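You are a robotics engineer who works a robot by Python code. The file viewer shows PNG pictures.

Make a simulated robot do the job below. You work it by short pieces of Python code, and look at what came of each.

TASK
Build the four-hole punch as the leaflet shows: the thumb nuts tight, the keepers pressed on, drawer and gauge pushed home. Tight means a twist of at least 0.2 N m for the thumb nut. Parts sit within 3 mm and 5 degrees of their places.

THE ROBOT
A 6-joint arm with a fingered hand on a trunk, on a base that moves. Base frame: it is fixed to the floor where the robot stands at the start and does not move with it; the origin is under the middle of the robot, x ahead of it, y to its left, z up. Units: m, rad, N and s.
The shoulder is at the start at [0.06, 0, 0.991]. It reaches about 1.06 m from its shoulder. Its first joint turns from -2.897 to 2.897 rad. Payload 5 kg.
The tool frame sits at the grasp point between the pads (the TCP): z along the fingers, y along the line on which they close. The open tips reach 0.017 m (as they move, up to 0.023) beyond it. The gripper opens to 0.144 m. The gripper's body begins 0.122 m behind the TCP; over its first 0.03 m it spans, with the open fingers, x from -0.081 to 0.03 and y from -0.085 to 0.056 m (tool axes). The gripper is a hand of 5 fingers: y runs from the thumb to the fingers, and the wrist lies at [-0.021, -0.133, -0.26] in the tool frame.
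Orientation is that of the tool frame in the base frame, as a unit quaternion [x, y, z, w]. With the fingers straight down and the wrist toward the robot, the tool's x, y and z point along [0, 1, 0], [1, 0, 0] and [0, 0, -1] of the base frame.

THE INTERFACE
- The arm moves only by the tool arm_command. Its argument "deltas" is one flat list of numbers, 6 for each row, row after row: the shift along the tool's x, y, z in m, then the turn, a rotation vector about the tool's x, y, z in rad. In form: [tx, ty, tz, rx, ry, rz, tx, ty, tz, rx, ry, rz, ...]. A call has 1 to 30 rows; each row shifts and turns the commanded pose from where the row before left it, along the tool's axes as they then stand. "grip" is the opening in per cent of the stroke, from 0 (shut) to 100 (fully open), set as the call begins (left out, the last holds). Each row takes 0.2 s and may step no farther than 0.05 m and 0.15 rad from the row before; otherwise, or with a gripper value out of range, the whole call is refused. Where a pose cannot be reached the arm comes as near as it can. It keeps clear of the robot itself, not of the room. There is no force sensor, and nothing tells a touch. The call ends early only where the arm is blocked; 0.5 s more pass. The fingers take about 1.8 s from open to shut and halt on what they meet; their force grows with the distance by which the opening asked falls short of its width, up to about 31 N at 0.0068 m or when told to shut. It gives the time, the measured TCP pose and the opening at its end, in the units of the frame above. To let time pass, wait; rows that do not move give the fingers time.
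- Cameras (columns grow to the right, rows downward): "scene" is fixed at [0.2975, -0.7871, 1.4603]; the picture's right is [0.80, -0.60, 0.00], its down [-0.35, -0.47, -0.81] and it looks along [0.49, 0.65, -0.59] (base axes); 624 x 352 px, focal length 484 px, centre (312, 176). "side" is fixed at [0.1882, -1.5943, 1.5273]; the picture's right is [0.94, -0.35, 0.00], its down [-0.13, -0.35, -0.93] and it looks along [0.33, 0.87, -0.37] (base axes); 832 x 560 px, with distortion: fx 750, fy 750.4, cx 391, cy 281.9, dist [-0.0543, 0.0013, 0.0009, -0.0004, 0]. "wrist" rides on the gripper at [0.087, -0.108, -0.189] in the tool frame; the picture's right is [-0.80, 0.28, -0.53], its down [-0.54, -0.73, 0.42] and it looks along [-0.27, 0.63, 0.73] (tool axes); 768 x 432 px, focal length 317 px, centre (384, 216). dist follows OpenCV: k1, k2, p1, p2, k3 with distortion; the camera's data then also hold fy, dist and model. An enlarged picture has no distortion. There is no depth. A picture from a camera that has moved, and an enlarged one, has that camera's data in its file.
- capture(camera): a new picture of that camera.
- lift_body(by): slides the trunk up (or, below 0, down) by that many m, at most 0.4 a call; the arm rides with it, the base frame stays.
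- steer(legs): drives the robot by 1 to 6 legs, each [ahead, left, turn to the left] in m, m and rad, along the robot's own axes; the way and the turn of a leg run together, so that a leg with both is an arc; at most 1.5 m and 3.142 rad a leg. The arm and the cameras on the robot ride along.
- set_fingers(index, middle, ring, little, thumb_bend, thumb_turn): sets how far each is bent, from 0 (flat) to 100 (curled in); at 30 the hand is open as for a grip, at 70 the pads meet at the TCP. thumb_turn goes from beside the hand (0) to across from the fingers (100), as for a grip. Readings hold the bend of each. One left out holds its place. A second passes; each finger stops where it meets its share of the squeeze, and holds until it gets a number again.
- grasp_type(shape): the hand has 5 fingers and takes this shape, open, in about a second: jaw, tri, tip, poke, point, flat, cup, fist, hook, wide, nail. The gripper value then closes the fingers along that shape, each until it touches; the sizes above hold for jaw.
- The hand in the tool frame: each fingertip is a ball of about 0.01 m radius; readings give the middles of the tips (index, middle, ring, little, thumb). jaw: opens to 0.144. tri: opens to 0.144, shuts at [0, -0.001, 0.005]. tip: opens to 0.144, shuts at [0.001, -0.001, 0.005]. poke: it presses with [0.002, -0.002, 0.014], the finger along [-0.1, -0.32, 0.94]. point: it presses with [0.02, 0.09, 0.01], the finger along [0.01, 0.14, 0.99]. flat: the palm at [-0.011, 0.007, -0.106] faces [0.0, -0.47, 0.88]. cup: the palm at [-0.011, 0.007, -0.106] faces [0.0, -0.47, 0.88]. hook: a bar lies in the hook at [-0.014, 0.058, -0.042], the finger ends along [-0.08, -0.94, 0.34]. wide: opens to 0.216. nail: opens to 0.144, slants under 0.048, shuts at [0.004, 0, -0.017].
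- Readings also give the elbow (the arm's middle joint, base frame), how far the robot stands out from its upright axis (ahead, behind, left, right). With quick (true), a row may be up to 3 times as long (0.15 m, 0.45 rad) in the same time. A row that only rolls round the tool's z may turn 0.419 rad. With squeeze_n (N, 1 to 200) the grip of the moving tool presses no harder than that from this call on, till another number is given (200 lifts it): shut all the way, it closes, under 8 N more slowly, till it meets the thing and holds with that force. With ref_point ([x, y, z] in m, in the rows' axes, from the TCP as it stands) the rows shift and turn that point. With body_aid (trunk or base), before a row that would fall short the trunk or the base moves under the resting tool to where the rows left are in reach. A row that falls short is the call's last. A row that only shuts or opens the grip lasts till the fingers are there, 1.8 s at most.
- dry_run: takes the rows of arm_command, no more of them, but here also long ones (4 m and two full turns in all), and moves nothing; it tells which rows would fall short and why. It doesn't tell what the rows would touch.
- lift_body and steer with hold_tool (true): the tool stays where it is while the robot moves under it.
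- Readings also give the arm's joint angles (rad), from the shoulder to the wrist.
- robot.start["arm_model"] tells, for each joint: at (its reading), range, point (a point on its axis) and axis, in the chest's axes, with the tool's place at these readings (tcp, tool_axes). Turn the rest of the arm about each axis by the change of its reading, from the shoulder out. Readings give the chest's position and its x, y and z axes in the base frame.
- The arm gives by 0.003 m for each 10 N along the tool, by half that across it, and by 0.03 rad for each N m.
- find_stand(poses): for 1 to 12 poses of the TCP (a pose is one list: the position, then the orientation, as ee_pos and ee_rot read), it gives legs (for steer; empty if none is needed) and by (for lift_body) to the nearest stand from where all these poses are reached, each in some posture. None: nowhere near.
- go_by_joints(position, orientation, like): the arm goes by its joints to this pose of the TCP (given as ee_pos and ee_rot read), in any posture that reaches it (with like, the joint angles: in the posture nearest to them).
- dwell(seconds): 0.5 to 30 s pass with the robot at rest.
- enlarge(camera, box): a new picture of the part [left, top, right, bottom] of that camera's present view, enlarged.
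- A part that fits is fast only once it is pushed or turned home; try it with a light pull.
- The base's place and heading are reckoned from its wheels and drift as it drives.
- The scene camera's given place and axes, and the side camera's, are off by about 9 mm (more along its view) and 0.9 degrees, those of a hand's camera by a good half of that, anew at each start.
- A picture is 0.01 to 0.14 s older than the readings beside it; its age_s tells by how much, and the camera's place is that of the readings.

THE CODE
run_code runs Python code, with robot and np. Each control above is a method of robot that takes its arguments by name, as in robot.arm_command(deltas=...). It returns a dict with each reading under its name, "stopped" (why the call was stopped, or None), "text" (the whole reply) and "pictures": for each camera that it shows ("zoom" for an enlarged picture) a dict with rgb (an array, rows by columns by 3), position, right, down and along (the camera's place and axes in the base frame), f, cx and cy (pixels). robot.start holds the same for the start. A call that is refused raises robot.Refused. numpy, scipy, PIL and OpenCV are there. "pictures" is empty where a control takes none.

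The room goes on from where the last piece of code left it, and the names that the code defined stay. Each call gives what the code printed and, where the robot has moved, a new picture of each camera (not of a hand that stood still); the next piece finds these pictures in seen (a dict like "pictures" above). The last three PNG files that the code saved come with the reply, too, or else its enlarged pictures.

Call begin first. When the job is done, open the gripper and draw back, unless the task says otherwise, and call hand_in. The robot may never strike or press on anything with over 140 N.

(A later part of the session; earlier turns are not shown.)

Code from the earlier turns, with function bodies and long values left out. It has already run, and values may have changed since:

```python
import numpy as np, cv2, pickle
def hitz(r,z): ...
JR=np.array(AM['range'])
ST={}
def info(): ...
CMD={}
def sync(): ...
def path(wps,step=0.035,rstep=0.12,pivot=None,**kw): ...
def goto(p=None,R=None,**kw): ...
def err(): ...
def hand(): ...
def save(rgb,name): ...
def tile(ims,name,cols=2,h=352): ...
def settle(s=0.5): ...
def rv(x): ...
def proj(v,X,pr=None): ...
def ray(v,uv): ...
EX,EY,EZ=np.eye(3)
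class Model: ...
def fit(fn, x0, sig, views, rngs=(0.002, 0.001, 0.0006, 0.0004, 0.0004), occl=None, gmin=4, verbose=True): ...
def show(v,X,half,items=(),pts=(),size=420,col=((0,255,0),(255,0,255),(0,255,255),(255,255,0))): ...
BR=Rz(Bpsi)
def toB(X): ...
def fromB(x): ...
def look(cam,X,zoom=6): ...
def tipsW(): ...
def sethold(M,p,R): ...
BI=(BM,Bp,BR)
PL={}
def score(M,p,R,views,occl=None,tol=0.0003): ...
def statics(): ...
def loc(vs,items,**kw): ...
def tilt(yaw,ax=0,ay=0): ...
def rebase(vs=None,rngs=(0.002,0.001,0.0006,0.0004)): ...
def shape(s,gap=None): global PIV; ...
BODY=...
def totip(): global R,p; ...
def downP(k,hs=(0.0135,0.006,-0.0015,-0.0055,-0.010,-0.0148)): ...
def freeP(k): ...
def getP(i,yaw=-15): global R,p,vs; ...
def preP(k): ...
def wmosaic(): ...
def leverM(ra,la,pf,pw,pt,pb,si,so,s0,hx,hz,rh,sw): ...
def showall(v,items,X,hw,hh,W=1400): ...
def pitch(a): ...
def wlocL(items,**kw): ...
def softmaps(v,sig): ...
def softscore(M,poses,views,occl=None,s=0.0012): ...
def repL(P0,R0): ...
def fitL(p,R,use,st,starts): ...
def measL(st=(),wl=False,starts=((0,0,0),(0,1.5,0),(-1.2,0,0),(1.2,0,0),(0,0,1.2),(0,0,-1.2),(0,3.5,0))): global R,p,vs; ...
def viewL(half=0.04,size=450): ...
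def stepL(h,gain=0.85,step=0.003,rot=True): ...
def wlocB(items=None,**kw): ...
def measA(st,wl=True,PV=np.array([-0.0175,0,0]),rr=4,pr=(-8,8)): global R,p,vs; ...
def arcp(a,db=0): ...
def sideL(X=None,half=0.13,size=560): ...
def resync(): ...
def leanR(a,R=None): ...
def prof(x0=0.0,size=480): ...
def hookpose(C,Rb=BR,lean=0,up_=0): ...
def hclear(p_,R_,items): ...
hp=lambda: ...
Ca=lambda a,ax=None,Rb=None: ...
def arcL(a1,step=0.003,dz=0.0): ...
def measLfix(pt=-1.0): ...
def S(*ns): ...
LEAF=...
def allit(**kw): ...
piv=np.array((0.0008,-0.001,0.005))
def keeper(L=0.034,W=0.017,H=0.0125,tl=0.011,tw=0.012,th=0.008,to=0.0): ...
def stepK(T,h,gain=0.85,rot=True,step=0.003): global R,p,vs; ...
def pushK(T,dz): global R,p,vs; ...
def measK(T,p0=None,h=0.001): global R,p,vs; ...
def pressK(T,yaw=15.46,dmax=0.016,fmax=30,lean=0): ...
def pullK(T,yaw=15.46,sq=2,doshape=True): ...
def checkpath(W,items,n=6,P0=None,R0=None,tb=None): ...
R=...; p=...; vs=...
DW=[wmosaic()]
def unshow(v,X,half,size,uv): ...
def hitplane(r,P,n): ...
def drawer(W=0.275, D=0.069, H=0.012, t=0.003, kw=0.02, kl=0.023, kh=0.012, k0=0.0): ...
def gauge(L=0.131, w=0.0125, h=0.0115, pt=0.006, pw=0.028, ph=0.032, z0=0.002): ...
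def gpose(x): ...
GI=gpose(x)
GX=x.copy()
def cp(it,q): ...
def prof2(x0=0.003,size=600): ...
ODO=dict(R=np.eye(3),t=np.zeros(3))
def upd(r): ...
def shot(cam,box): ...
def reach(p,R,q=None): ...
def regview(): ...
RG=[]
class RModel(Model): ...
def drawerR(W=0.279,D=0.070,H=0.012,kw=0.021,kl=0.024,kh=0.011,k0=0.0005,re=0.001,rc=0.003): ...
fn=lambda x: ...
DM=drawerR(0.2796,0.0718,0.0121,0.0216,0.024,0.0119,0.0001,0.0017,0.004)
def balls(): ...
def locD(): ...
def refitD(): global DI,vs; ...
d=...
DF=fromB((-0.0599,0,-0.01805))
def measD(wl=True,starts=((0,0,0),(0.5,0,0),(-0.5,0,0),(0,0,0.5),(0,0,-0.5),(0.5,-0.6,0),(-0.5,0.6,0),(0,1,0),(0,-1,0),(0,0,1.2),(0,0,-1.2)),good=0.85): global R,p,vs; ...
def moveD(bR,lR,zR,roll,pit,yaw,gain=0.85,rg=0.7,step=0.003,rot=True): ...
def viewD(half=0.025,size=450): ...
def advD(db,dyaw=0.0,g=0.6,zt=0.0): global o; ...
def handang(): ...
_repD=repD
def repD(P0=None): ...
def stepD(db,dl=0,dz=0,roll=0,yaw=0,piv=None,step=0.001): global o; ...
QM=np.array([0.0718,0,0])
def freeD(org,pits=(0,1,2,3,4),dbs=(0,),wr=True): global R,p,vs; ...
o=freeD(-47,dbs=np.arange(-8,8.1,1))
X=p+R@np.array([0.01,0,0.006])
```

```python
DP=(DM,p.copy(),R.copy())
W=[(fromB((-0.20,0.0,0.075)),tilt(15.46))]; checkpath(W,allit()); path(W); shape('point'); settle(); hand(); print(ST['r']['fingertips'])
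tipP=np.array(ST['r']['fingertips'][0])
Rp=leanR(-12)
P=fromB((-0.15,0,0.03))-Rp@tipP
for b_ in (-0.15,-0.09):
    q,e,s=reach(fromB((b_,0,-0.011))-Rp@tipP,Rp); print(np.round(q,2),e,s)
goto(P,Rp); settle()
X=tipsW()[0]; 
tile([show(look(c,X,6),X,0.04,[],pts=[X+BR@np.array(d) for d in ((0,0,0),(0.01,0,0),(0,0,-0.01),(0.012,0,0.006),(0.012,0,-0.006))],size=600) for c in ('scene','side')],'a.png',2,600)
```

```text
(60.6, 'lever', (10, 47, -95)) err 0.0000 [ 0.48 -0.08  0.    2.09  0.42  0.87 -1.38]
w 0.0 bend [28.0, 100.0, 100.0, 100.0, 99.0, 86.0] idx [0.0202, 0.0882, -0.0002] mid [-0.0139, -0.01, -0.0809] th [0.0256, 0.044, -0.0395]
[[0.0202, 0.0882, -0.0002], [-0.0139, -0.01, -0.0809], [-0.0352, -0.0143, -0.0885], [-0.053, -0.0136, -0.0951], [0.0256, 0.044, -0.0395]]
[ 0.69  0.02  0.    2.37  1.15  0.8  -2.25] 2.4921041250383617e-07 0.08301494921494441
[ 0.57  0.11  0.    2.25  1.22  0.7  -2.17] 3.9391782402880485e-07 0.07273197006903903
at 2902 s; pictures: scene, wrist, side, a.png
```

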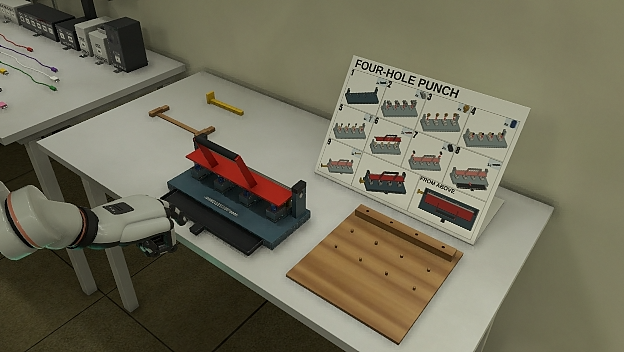

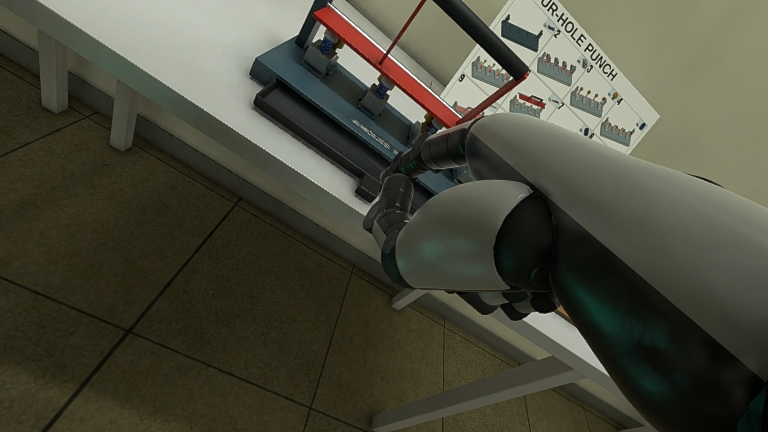

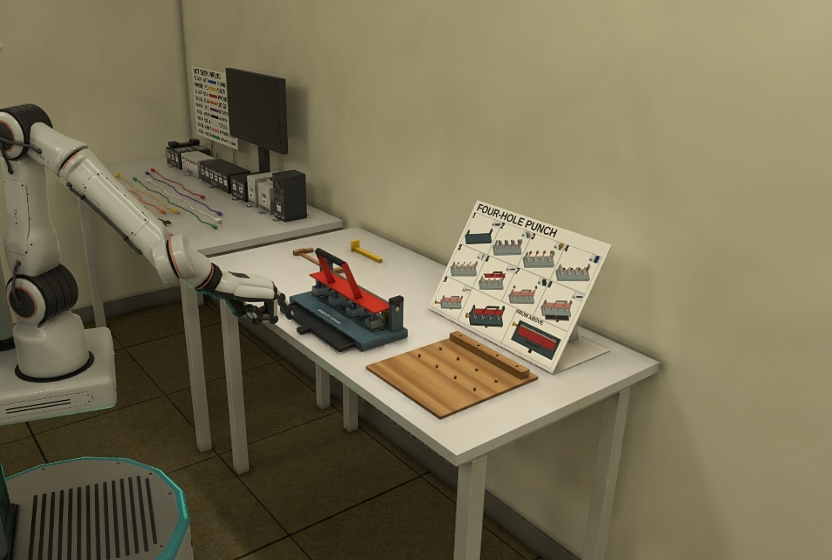

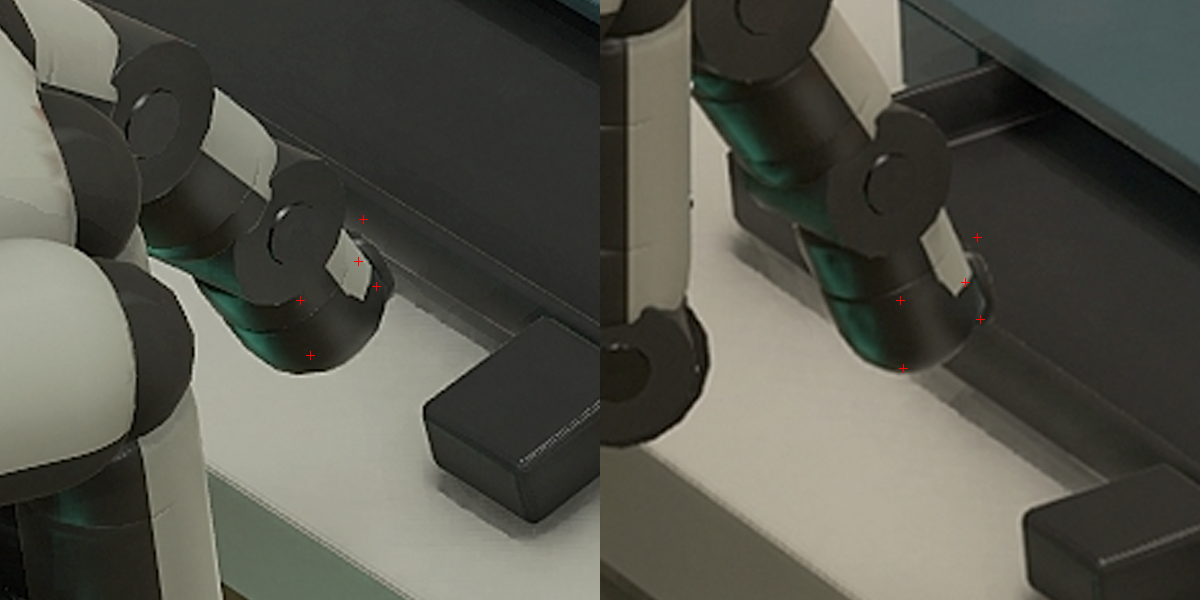

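```python
def tipB():
    return toB(ST['tp']+ST['tR']@np.array(ST['r']['fingertips'][0]))*1000
def pushto(b,z,l=0.0,step=0.002,**kw):
    t=ST['tp']+ST['tR']@tipP; goto(CMD['p']+fromB(np.array([b,l,z])/1000)-t,step=step,**kw)
ST.update(tp=ST['p'].copy(),tR=ST['R'].copy()); sync()
pushto(-150,0,step=0.01); o=freeD(-43.2,pits=(3.3,)); resync(); print(tipB().round(1))
pushto(-143,-12,step=0.003); o=freeD(-43.2,pits=(3.3,)); resync(); print(tipB().round(1))
pushto(-139,-12.3); pushto2=None
goto(CMD['p']+BR@np.array([0.009,0,0.003]),step=0.0015); o=freeD(-35,pits=(0,1,2,3),dbs=np.arange(-8,4.1,1)); print('lag',(err()[0]@BR).round(1)); resync(); print(tipB().round(1))
X=p+R@np.array([-0.02,0,0.006]); 
tile([show(look(c,X,6),X,0.05,[(DM,p,R)],size=600) for c in ('scene','side')],'a.png',2,600)
```

```text
org [-42.98  -0.03  -3.18] roll 0.07 backup 3.41 yaw 0.14 backL [28.36  0.13  1.27] backR [29.02  0.13  0.93] 405/444 pv in tool [ 19.9 122.1  21.8] w 0.0
[-151.5    0.5   -0.3]
org [-43.04  -0.15  -3.06] roll 0.07 backup 3.38 yaw 0.11 backL [28.37 -0.02  1.34] backR [28.9  -0.02  1.01] 302/374 pv in tool [ 20.3 115.6   8.8] w 0.0
[-142.5   -0.2  -11.6]
org [-34.64   0.02  -2.06] roll 0.04 backup 2.07 yaw 0.64 backL [35.55  0.81  0.64] backR [38.67  0.83  0.44] 274/316 pv in tool [ 19.9 111.7   8.8] w 0.1366
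lag [-0.1  0.2  0.2]
[-130.1    0.3   -9.5]
at 2909 s; pictures: scene, wrist, side, a.png
```

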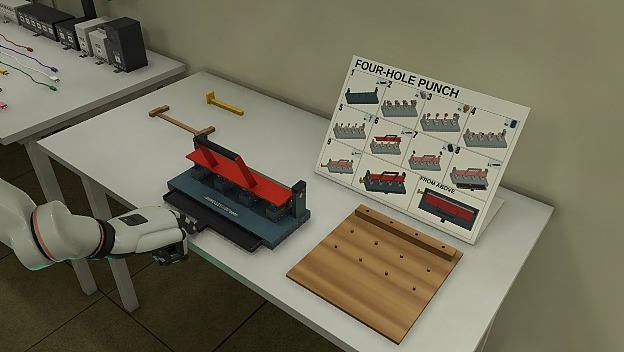

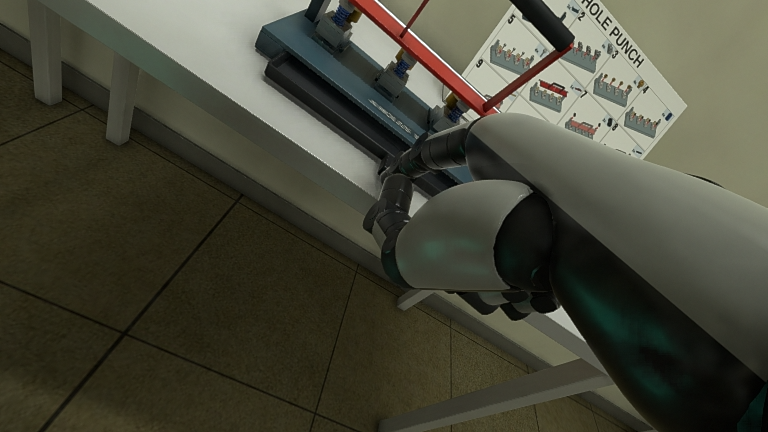

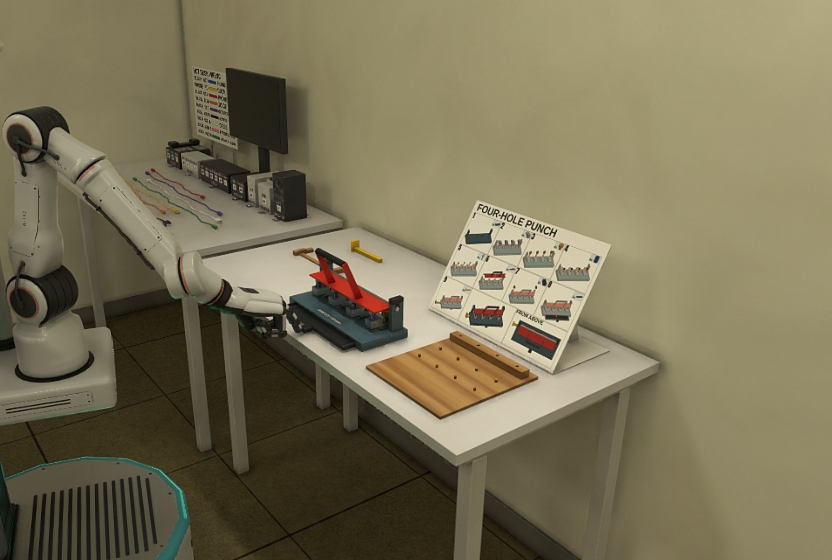

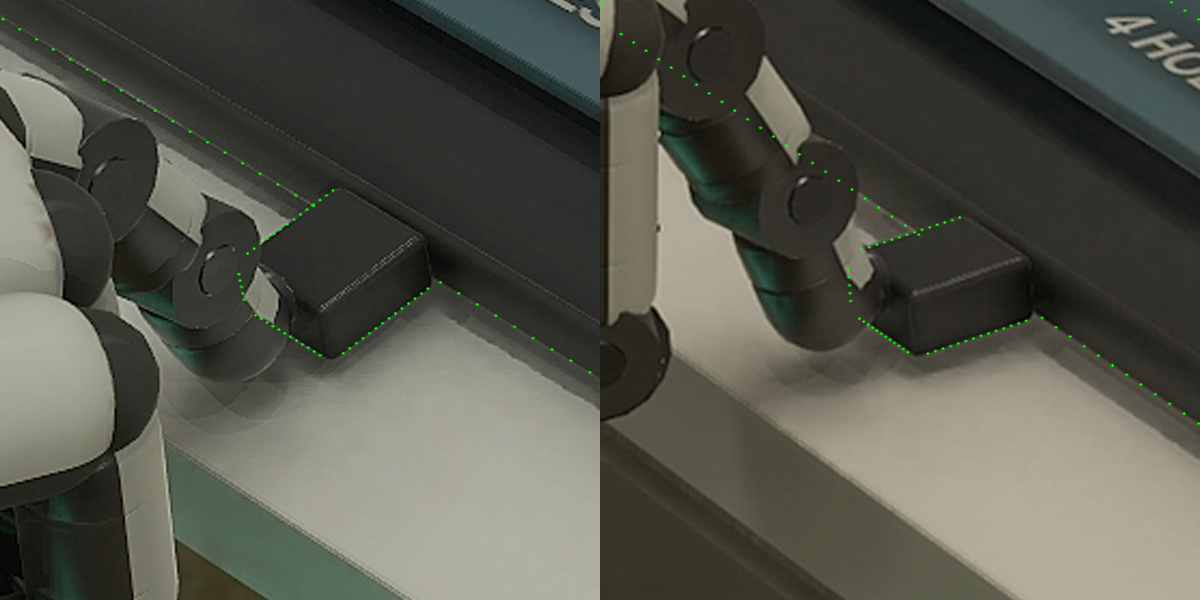

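```python
def pushD(db,dz=0.0,dl=0.0):
    global o
    b0=o[0][0]; e0=err()[0]
    goto(CMD['p']+BR@np.array([db,dl,dz])/1000,step=0.002,tol=0.012)
    o=freeD(b0+db,pits=(0,0.7,1.5),dbs=np.arange(-db-1,2.1,1)); t=tipB()
    print('   lag',(err()[0]@BR).round(1),'tip',t.round(1),'gap',round(o[0][0]-83.9-t[0],1),'bend',ST['r']['bend'][0],ST['r']['fingertips'][0]); return o[0][0]-b0
for db,dz in ((10,1.2),(10,0),(8,0)):
    m=pushD(db,dz,-tipB()[1]*0.6)
    if m<db-2.5: break
X=p+R@np.array([-0.02,0,0.006]); 
tile([show(look(c,X,4),X,0.16,[(DM,p,R)],size=700) for c in ('scene','side')],'a.png',2,700)
```

```text
org [-24.31   0.16  -0.83] roll 0.04 backup 0.26 yaw 0.60 backL [46.03  0.9  -0.41] backR [48.93  0.92 -0.62] 249/274 pv in tool [ 19.5 111.7   9.3] w 0.1366
   lag [0.7 1.  0.4] tip [-119.7    0.9   -7.5] gap 11.5 bend 28.0 [0.0202, 0.0882, -0.0002]
org [-16.77  -0.45  -0.59] roll -0.06 backup 0.77 yaw 0.09 backL [54.8  -0.34  0.22] backR [55.24 -0.34  0.53] 166/241 pv in tool [ 19.4 109.9   8.7] w 0.1366
   lag [1.  0.4 0.5] tip [-110.3    0.5   -7.6] gap 9.6 bend 28.0 [0.0202, 0.0882, -0.0002]
org [-8.69 -0.71 -0.45] roll -0.10 backup 1.62 yaw 0.22 backL [62.54 -0.43  1.33] backR [63.62 -0.43  1.84] 143/221 pv in tool [ 20.2 109.5   8.5] w 0.1366
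   lag [ 0.6 -0.  -0.3] tip [-101.9   -0.6   -7.6] gap 9.3 bend 28.0 [0.0202, 0.0882, -0.0002]
at 2915 s; pictures: scene, wrist, side, a.png
```

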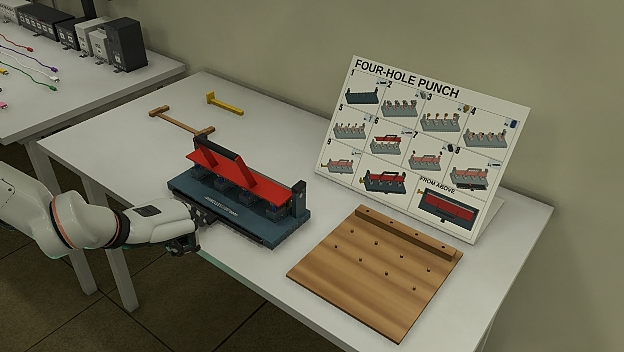

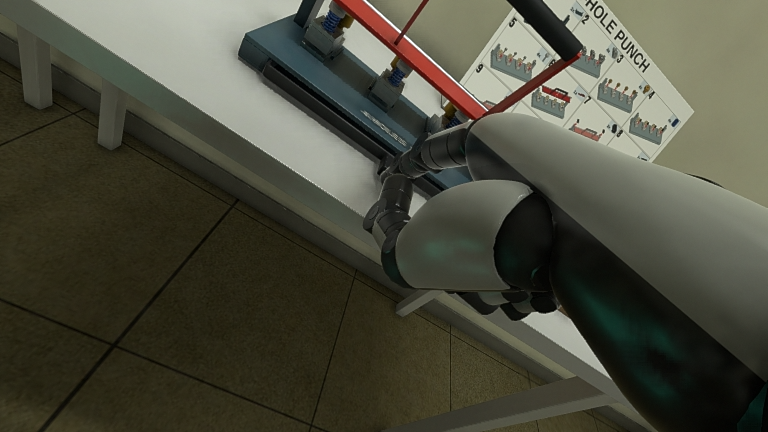

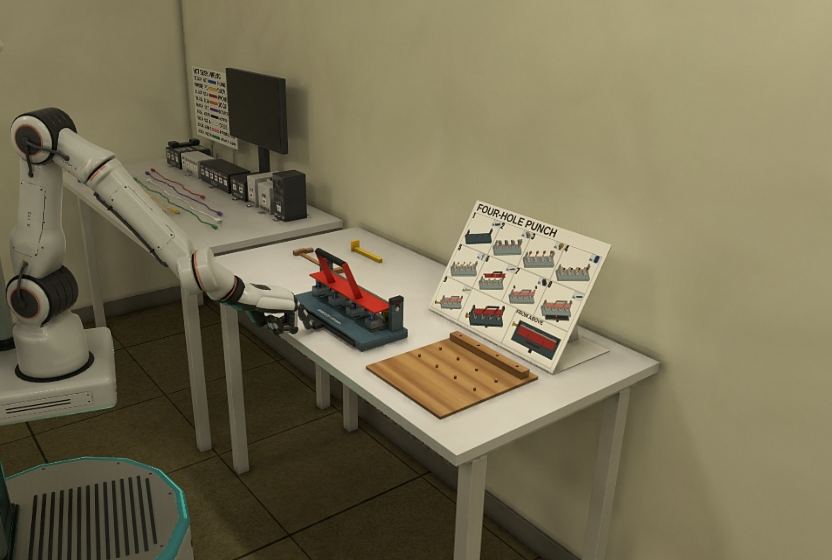

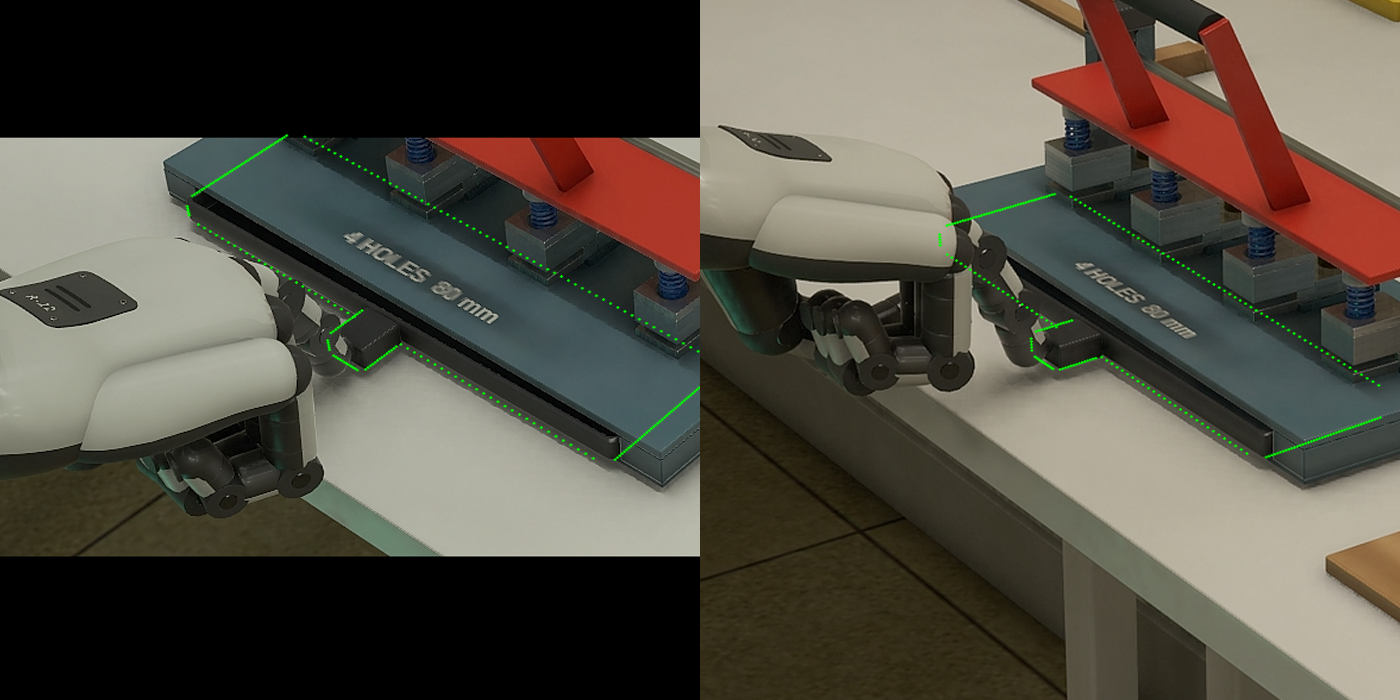

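```python
resync(); goto(CMD['p']+BR@np.array([-0.002,0,0]),step=0.002); goto(CMD['p']+BR@np.array([0,0,-0.003]),step=0.002); settle()
def tipM():
    w=[shot('wrist',[200,0,456,144]),shot('wrist',[200,100,456,244])]
    for v in w: v['balls']=balls()
    loc(w,statics(),verbose=False); return tipB()
t0=tipM(); resync(); c0=CMD['p'].copy(); print(t0.round(1))
for k in range(1,12):
    goto(CMD['p']+BR[:,0]*0.002,step=0.001,tol=0.012); settle(); t=tipM(); lag=(CMD['p']-ST['tp'])@BR[:,0]*1000
    print(k,'tip',t.round(1),'org',round(t[0]+95.4,1),'arm lag %.1f'%lag,'total %.1f'%(2*k-(t[0]-t0[0])),ST['r']['bend'][0],ST['r']['fingertips'][0])
    if 2*k-(t[0]-t0[0])>4.5: break
X=fromB((-0.066,0,-0.012)); X2=fromB((-0.06,-0.135,-0.012))
tile([show(look(c,x_,6),x_,0.035,[],size=500) for x_ in (X,X2) for c in ('scene','side')],'a.png',2,500)
```

```text
[-104.3   -0.1  -10.1]
1 tip [-101.8   -0.6  -10.6] org -6.4 arm lag -0.6 total -0.6 28.0 [0.0202, 0.0882, -0.0002]
2 tip [-99.7  -0.5 -10.2] org -4.3 arm lag -0.7 total -0.7 28.0 [0.0202, 0.0882, -0.0002]
3 tip [-98.   -0.4 -10.3] org -2.6 arm lag -0.3 total -0.3 28.0 [0.0202, 0.0882, -0.0002]
4 tip [-95.8  -0.2  -9.7] org -0.4 arm lag -0.6 total -0.6 28.0 [0.0202, 0.0882, -0.0002]
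5 tip [-93.9  -0.1 -10. ] org 1.5 arm lag -0.5 total -0.5 28.0 [0.0202, 0.0882, -0.0002]
6 tip [-92.   -0.6  -9.9] org 3.4 arm lag -0.4 total -0.3 28.0 [0.0202, 0.0882, -0.0002]
7 tip [-91.1  -1.  -10.3] org 4.3 arm lag 0.1 total 0.7 29.0 [0.0192, 0.0876, -0.0001]
8 tip [-90.5  -1.  -11.4] org 4.9 arm lag 1.4 total 2.1 29.0 [0.0196, 0.0873, 0.0014]
9 tip [-91.   -1.  -10.4] org 4.4 arm lag 2.5 total 4.7 30.0 [0.0191, 0.0861, 0.0003]
at 2928 s; pictures: scene, wrist, side, a.png
```

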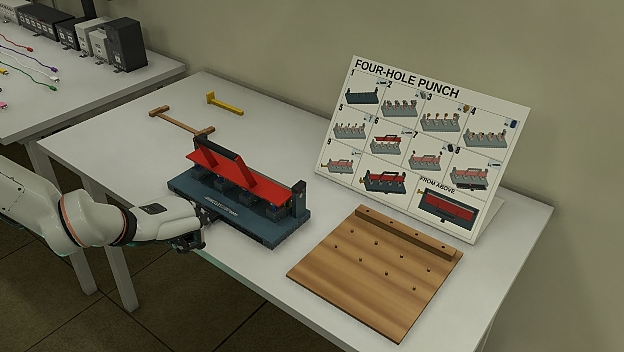

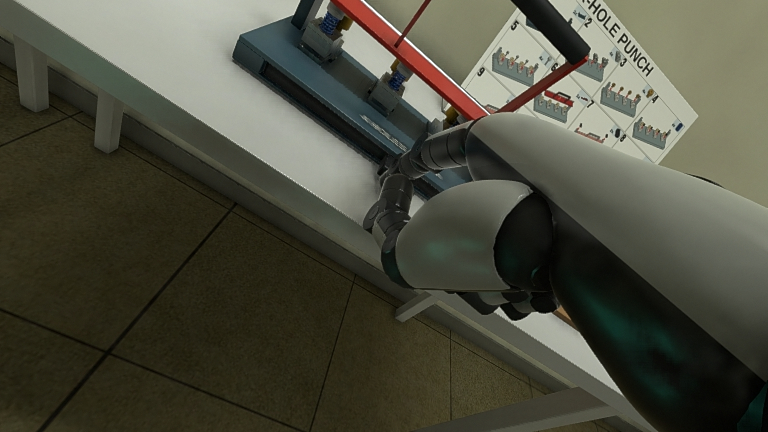

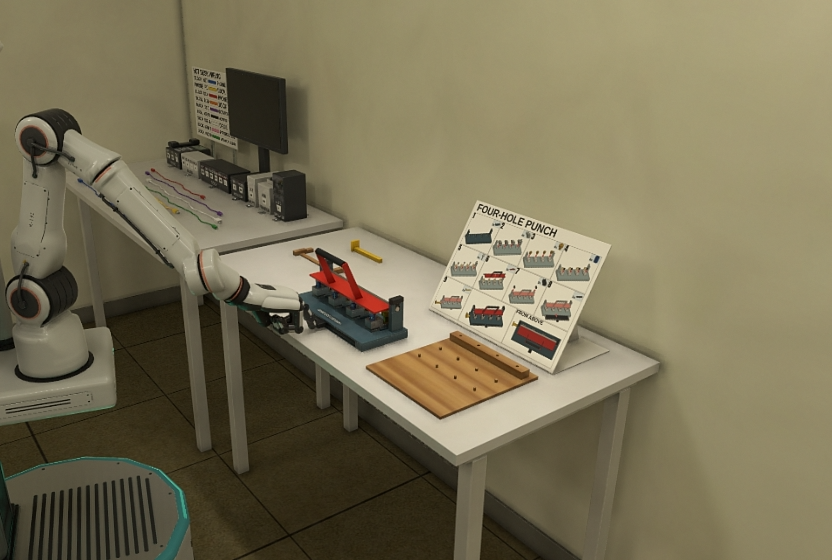

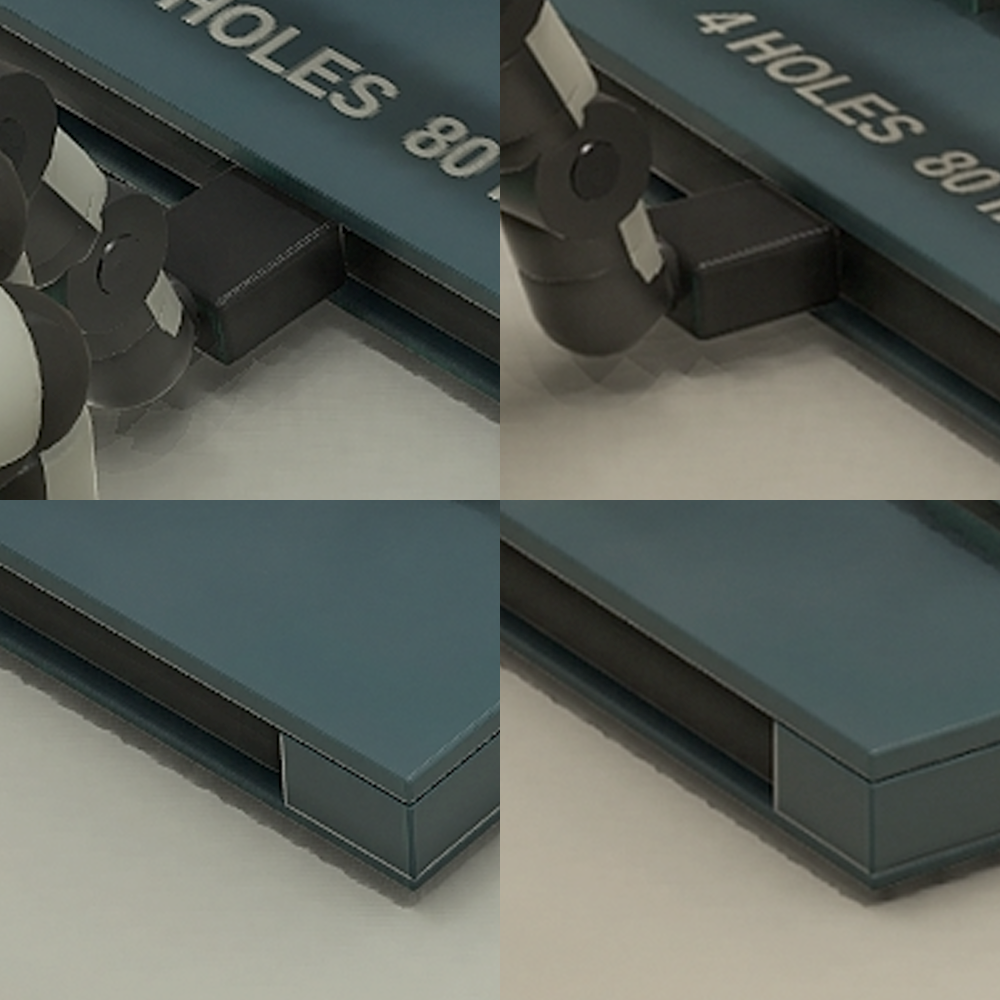

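```python
goto(CMD['p']+BR[:,0]*0.0012,step=0.001,tol=0.012); settle(); t=tipM(); print('tip',t.round(1),'arm lag',((CMD['p']-ST['tp'])@BR[:,0]*1000).round(1))
goto(CMD['p']-BR[:,0]*0.012,step=0.003,tol=0.012); goto(CMD['p']+BR@np.array([-0.04,0.0,0.02]),step=0.01); settle(); sync()
goto(CMD['p']+BR@np.array([0,0.12,0.0])); settle()
rebase()
def knobfit(b0=3.0):
    P=DF+BR@np.array([b0/1000,0,-0.0005]); X=P+BR@np.array([-0.012,0,0.006])
    vv=[look(c,X,6) for c in ('scene','side')]
    K=Model().box((-0.024,-0.0105,0.0004),(0,0.0105,0.0117),skip=('X',))
    KK=drawerR(0.2796,0.0718,0.0121,0.0216,0.024,0.0119,0.0001,0.0017,0.004); KK.r=KK.r[12:]; KK.b=KK.b[1:]
    fn=lambda x:(KK,P+BR@x,BR)
    x=fit(fn,np.zeros(3),[0.002,0.0005,0.0005],vv,rngs=(0.002,0.001,0.0007,0.0005),occl=[BI]); print('drawer org',(b0+x[0]*1000).round(2),(x[1:]*1000).round(2))
    return [show(v,X,0.03,[fn(x)],size=500) for v in vv],fn(x)[1]
ims,Pk=knobfit(); tile(ims,'a.png',2,500)
```

```text
tip [-91.4  -1.6 -10.9] arm lag 4.0
base step [ 0.   -0.03] 0.0 total [-1.87  0.54] (np.int64(1517), np.int64(2316))
 fit [('scene', '37/43', 0.03), ('side', '34/43', 0.12)]
drawer org 2.92 [ 0.39 -0.13]
at 2934 s; pictures: scene, wrist, side, a.png
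```

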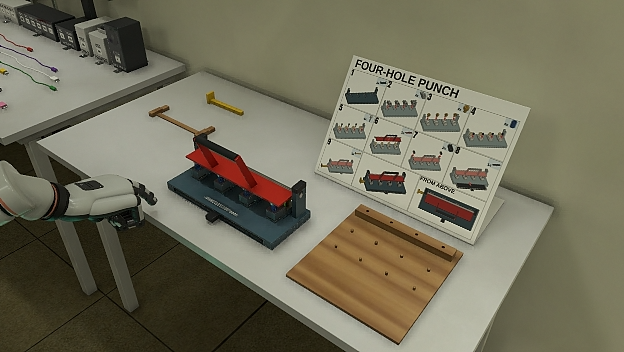

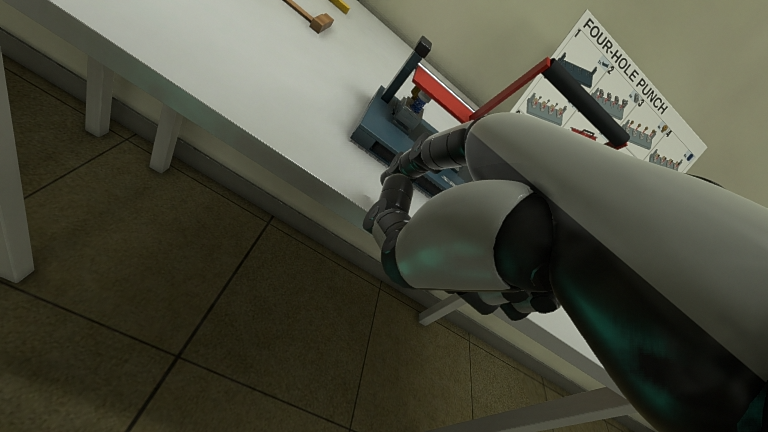

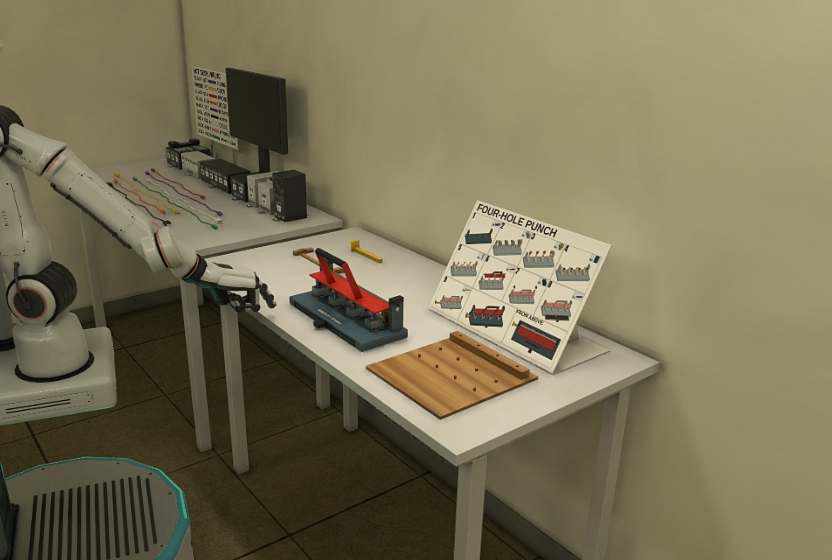

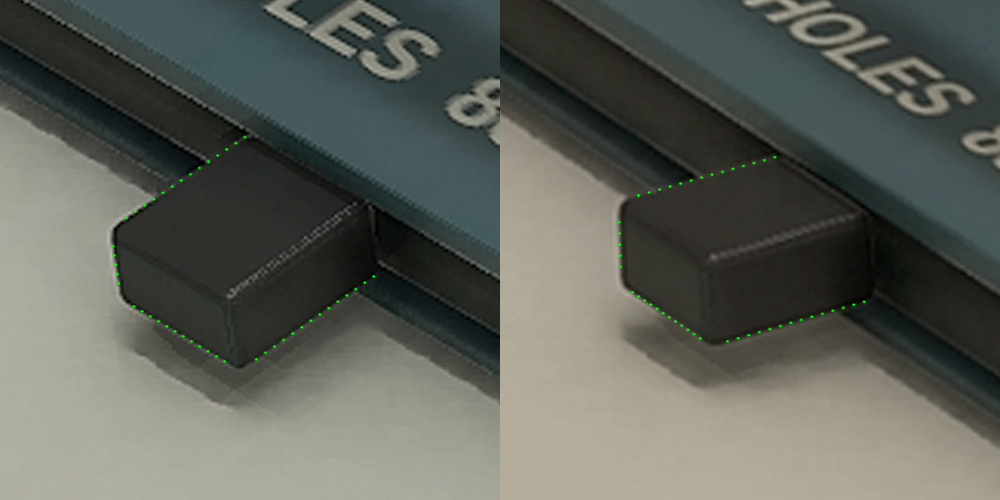

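```python
v=shot('scene',[402,183,506,242])
Lo,LR=LEAF[1],LEAF[2]
def rectL(v,x0,x1,z0,z1,res=0.00012):
    xs=np.arange(x0,x1,-res); zs=np.arange(z1,z0,-res); Xg,Zg=np.meshgrid(xs,zs)
    P=Lo+Xg.reshape(-1,1)*LR[:,0]+Zg.reshape(-1,1)*LR[:,2]; uv=proj(v,P).reshape(len(zs),len(xs),2).astype(np.float32)-0.5
    return cv2.remap(v['rgb'],uv[...,0],uv[...,1],cv2.INTER_CUBIC)
im=rectL(v,0.155,0.005,0.005,0.10); save((255*(im/255.)**0.7),'a.png'); print(im.shape)
```

```text
(792, 1250, 3)
at 2934 s; pictures: a.png
```

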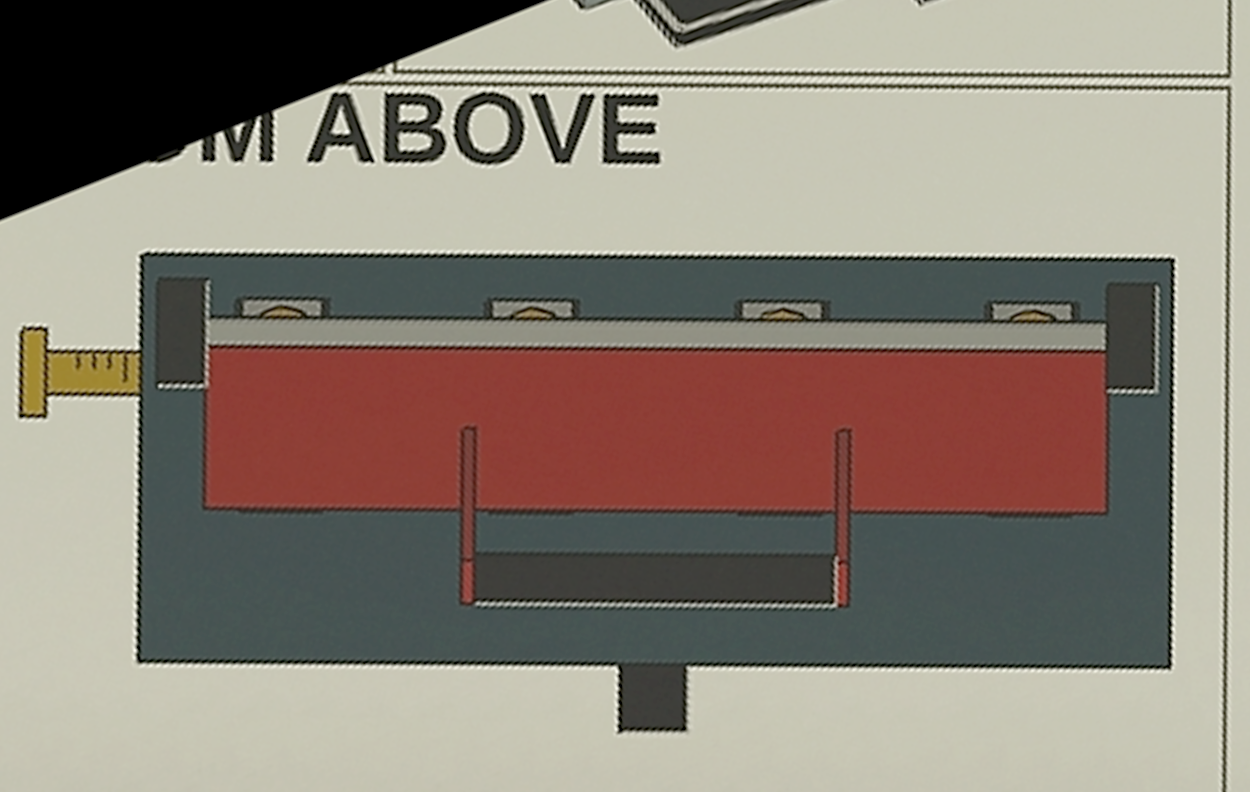

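```python
PL['drawer']=(DM,Pk,BR.copy())
for uv in ((958,116),(0,580),(1310,458),(0,1130)): print(uv,(toB(hitz(ray(DW[1],uv),0.75))*1000).round())
sd=shot('side',[0,0,832,560])
for uv in ((166,261),(190,265),(58,173),(343,222)): print('side',uv,(toB(hitz(ray(sd,uv),0.75))*1000).round())
c=ODO['R']@np.array(ST['r']['chest position'])+ODO['t']; print('chest',(toB(c)*1000).round())
def reachS(p,R,dS,q=None):
    return reach(np.array(p)-BR@np.array([dS[0],dS[1],0]),R,q)
yg=np.degrees(GX[2]); Pg=cp(GI,(0,0.004,0.021))
for dS in ((0.14,0.09),(0.14,0.15)):
  for ln in (15,22):
    Rg=leanR(-ln,tilt(yg-90)); Ri=leanR(-ln,tilt(15.46-90)); q0_=[-0.5,0.7,0,1.1,-1.2,2.0,1.2]
    for nm,P,R_ in (('pick',Pg,Rg),('pick+',Pg+EZ*0.06,Rg),('in0',fromB((0.032,0.31,0.009)),Ri),('in1',fromB((0.032,0.2,0.009)),Ri)):
        q,e,s=reachS(P-R_@piv,R_,dS,q0_); print(dS,ln,nm,round(e,4),round(s,3),np.round(q,2))
print(JR, Ri)
```

```text
(958, 116) [450. 613. -24.]
(0, 580) [-54. 613. -24.]
(1310, 458) [448. 298. -24.]
(0, 1130) [-147.  493.  -24.]
side (166, 261) [-204.  688.  -24.]
side (190, 265) [-158.  613.  -24.]
side (58, 173) [-187. 2077.  -24.]
side (343, 222) [463. 723. -24.]
chest [-683.  267.  115.]
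(0.14, 0.09) 15 pick 0.0 0.046 [-0.55  1.    0.    0.71 -1.22  1.7   1.51]
(0.14, 0.09) 15 pick+ 0.0 0.032 [-0.55  1.01  0.    0.55 -1.29  1.86  1.34]
(0.14, 0.09) 15 in0 0.0 0.12 [-0.5   0.12  0.    2.06 -1.16  1.24  2.  ]
(0.14, 0.09) 15 in1 0.0 0.109 [-0.25  0.09  0.    2.1  -1.15  1.05  1.9 ]
(0.14, 0.09) 22 pick 0.0 0.067 [-0.56  0.87  0.    0.97 -1.21  1.48  1.78]
(0.14, 0.09) 22 pick+ 0.0 0.059 [-0.56  0.85  0.    0.87 -1.23  1.6   1.65]
(0.14, 0.09) 22 in0 0.0 0.115 [-0.52  0.06  0.    2.16 -1.23  1.14  2.21]
(0.14, 0.09) 22 in1 0.0 0.096 [-0.24  0.03  0.    2.2  -1.23  0.93  2.12]
(0.14, 0.15) 15 pick 0.0 0.057 [-0.47  0.93  0.    0.85 -1.18  1.57  1.54]
(0.14, 0.15) 15 pick+ 0.0 0.047 [-0.47  0.91  0.    0.72 -1.22  1.71  1.39]
(0.14, 0.15) 15 in0 0.0 0.115 [-0.36  0.09  0.    2.09 -1.16  1.14  1.95]
(0.14, 0.15) 15 in1 0.0 0.1 [-0.11  0.1   0.    2.08 -1.14  0.95  1.83]
(0.14, 0.15) 22 pick 0.0 0.074 [-0.48  0.82  0.    1.07 -1.18  1.37  1.79]
(0.14, 0.15) 22 pick+ 0.0 0.068 [-0.48  0.78  0.    0.98 -1.19  1.48  1.66]
(0.14, 0.15) 22 in0 0.0 0.106 [-0.37  0.04  0.    2.2  -1.23  1.02  2.16]
(0.14, 0.15) 22 in1 0.0 0.085 [-0.1   0.04  0.    2.19 -1.22  0.81  2.05]
[[-2.8623  2.8623]
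 [-1.4661  2.0595]
 [ 0.      0.    ]
 [ 0.0349  2.5656]
 [-2.8623  2.8623]
 [-2.8623  2.8623]
 [-3.002   3.002 ]] [[ 0.8936  0.2665  0.3611]
 [ 0.2472 -0.9638  0.0996]
 [ 0.3746  0.0003 -0.9272]]
at 2934 s; pictures: 7990_zoom.png
```

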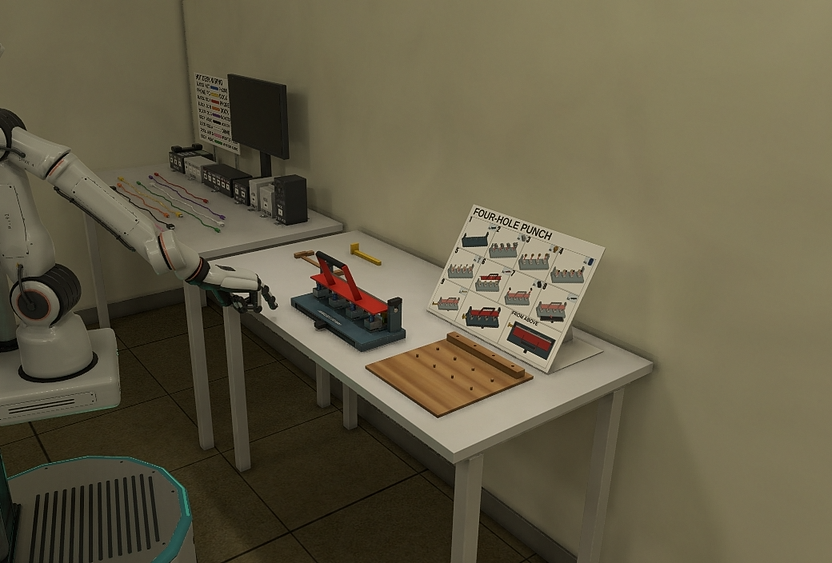

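```python
sync()
W=[(CMD['p']+BR@np.array([0.0,0.05,0.06]),CMD['R']),(fromB((-0.13,0.22,0.17)),tilt(15.46))]; checkpath(W,allit()); path(W); shape('tip',0.026); hand()
d=BR@np.array([0.14,0.09,0]); r=upd(robot.steer(legs=[[float(d[0]),float(d[1]),0.0]])); settle(1); sync(); info(); print(ST['r']['robot x, y, heading'])
RG=[]
DI=PL['drawer']
for P,R_ in ((fromB((0.03,0.14,0.17)),tilt(15.46)),(fromB((-0.02,0.27,0.10)),leanR(-20,tilt(-60))),(fromB((0.0,0.30,0.05)),leanR(-20,tilt(-74.54)))):
    W=[(P,R_)]; checkpath(W,allit()); path(W); settle(); v=wmosaic()
    d=loc([v],statics(),sp=0.006,sr=0.006,rngs=(0.008,0.006,0.004,0.003,0.002,0.001,0.0006,0.0004)); RG.append((v,ST['p'].copy(),d))
tile([show(g[0],fromB((0.02,0.13,0.02)),0.11,[BI,PL['lever']],size=600) for g in RG],'a.png',3,600)
```

```text
(34.0, 'table', (20, 89, 0)) err 0.0000 [ 0.25 -0.46  0.    2.55  0.85  0.53 -1.42]
(95.1, 'base', (20, 89, 0)) err 0.0000 [-0.12 -0.24  0.    1.99 -0.1   0.87 -0.44]
SHORT [ -57.4907 -128.9371 -163.5792] [  3.2026 -11.5247  -0.0981] t: 2935.2
ee_pos: [0.4374, 0.0469, 0.7804]
ee_rot: [0.603, 0.791, 0.083, 0.063]
gripper_width: 0.0
shape: point
bend: [28.0, 100.0, 100.0, 100.0, 98.0, 87.0]
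fingertips: [[0.02, 0.0888, 0.0], [-0.0139, -0.01, -0.0809], [-0.0352, -0.0143, -0.0885], [-0.053, -0.0136, -0.0951], [0.0253, 0.0425, -0.0384
Traceback (most recent call last):
  File "code261", line 2, in <module>
    W=[(CMD['p']+BR@np.array([0.0,0.05,0.06]),CMD['R']),(fromB((-0.13,0.22,0.17)),tilt(15.46))]; checkpath(W,allit()); path(W); shape('tip',0.026); hand()
                                                                                                                       ~~~~^^^
RuntimeError: stopped
at 2935 s; pictures: scene, wrist, side
```

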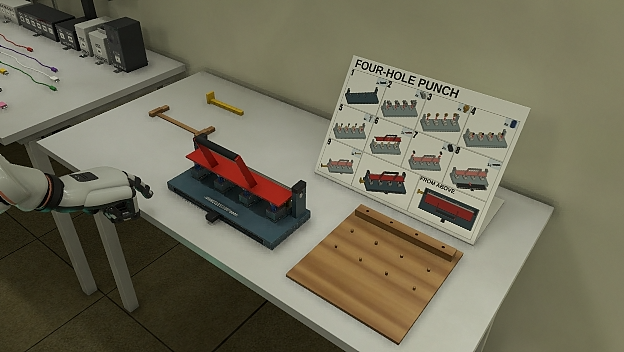

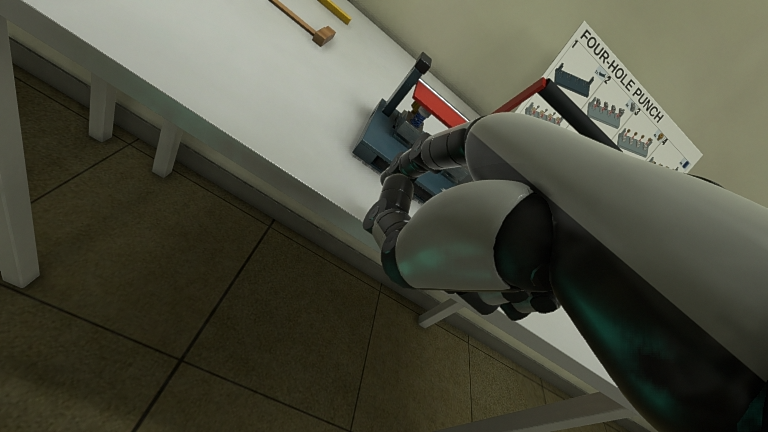

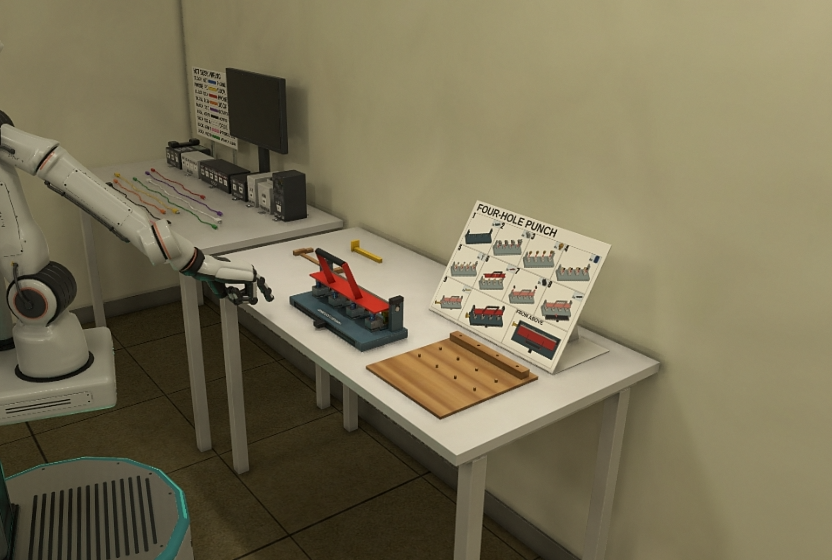

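```python
print(ST['r']['text'][-700:]); sync()
W=[(CMD['p']+BR@np.array([0.0,-0.02,0.02]),CMD['R'])]; checkpath(W,allit()); path(W); settle(); print(err()); sync()
W=[(CMD['p']+BR@np.array([0.01,0.0,0.06]),leanR(0)),(fromB((-0.15,0.20,0.15)),leanR(3))]; checkpath(W,allit()); path(W); settle(); info()
```

```text
.0, 87.0]
fingertips: [[0.02, 0.0888, 0.0], [-0.0139, -0.01, -0.0809], [-0.0352, -0.0143, -0.0885], [-0.053, -0.0136, -0.0951], [0.0253, 0.0425, -0.0384]]
joint angles: [0.363, -0.304, 0.0, 2.562, 1.164, 0.553, -1.861]
elbow: [-0.0521, 0.096, 1.238]
out of reach, approached as far as the arm can: row 1 (row 1: joint 3 at its end (1 is at the shoulder); short by 0.009 m and 0.0 rad)
joints allow a turn about the tool's z of: [0.0, -1.571]
trunk travel left (down, up): [-0.298, 0.292]
robot x, y, heading: [-0.0491, 0.0721, 0.003]
stands out: [0.582, 0.319, 0.319, 0.319]
chest position: [-0.0507, 0.0738, 0.889]
chest axes: [[1.0, 0.0014, -0.0002], [-0.0014, 1.0, -0.0003], [0.0002, 0.0003, 1.0]]
(40.6, 'table', (20, 89, 0)) err 0.0000 [ 0.42 -0.3   0.    2.51  1.04  0.62 -1.8 ]
(array([-0.1184, -0.9201,  0.5   ]), array([-0.272 ,  0.2073, -0.0217]))
(64.4, 'table', (20, 89, 0)) err 0.0000 [ 0.31 -0.28  0.    2.24  0.33  0.8  -1.12]
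(83.7, 'lever', (20, 103, -15)) err 0.0000 [-0.07 -0.24  0.    2.03 -0.08  0.9  -0.52]
t 2939.4 p [0.4783 0.152  0.9228] yaw 15.37 z [-0.0513 -0.0112 -0.9986] w 0.0 q [-0.059, -0.243, 0.0, 2.033, -0.065, 0.899, -0.532] chest [-0.0505, 0.0739, 0.889]
at 2939 s; pictures: scene, wrist, side
```

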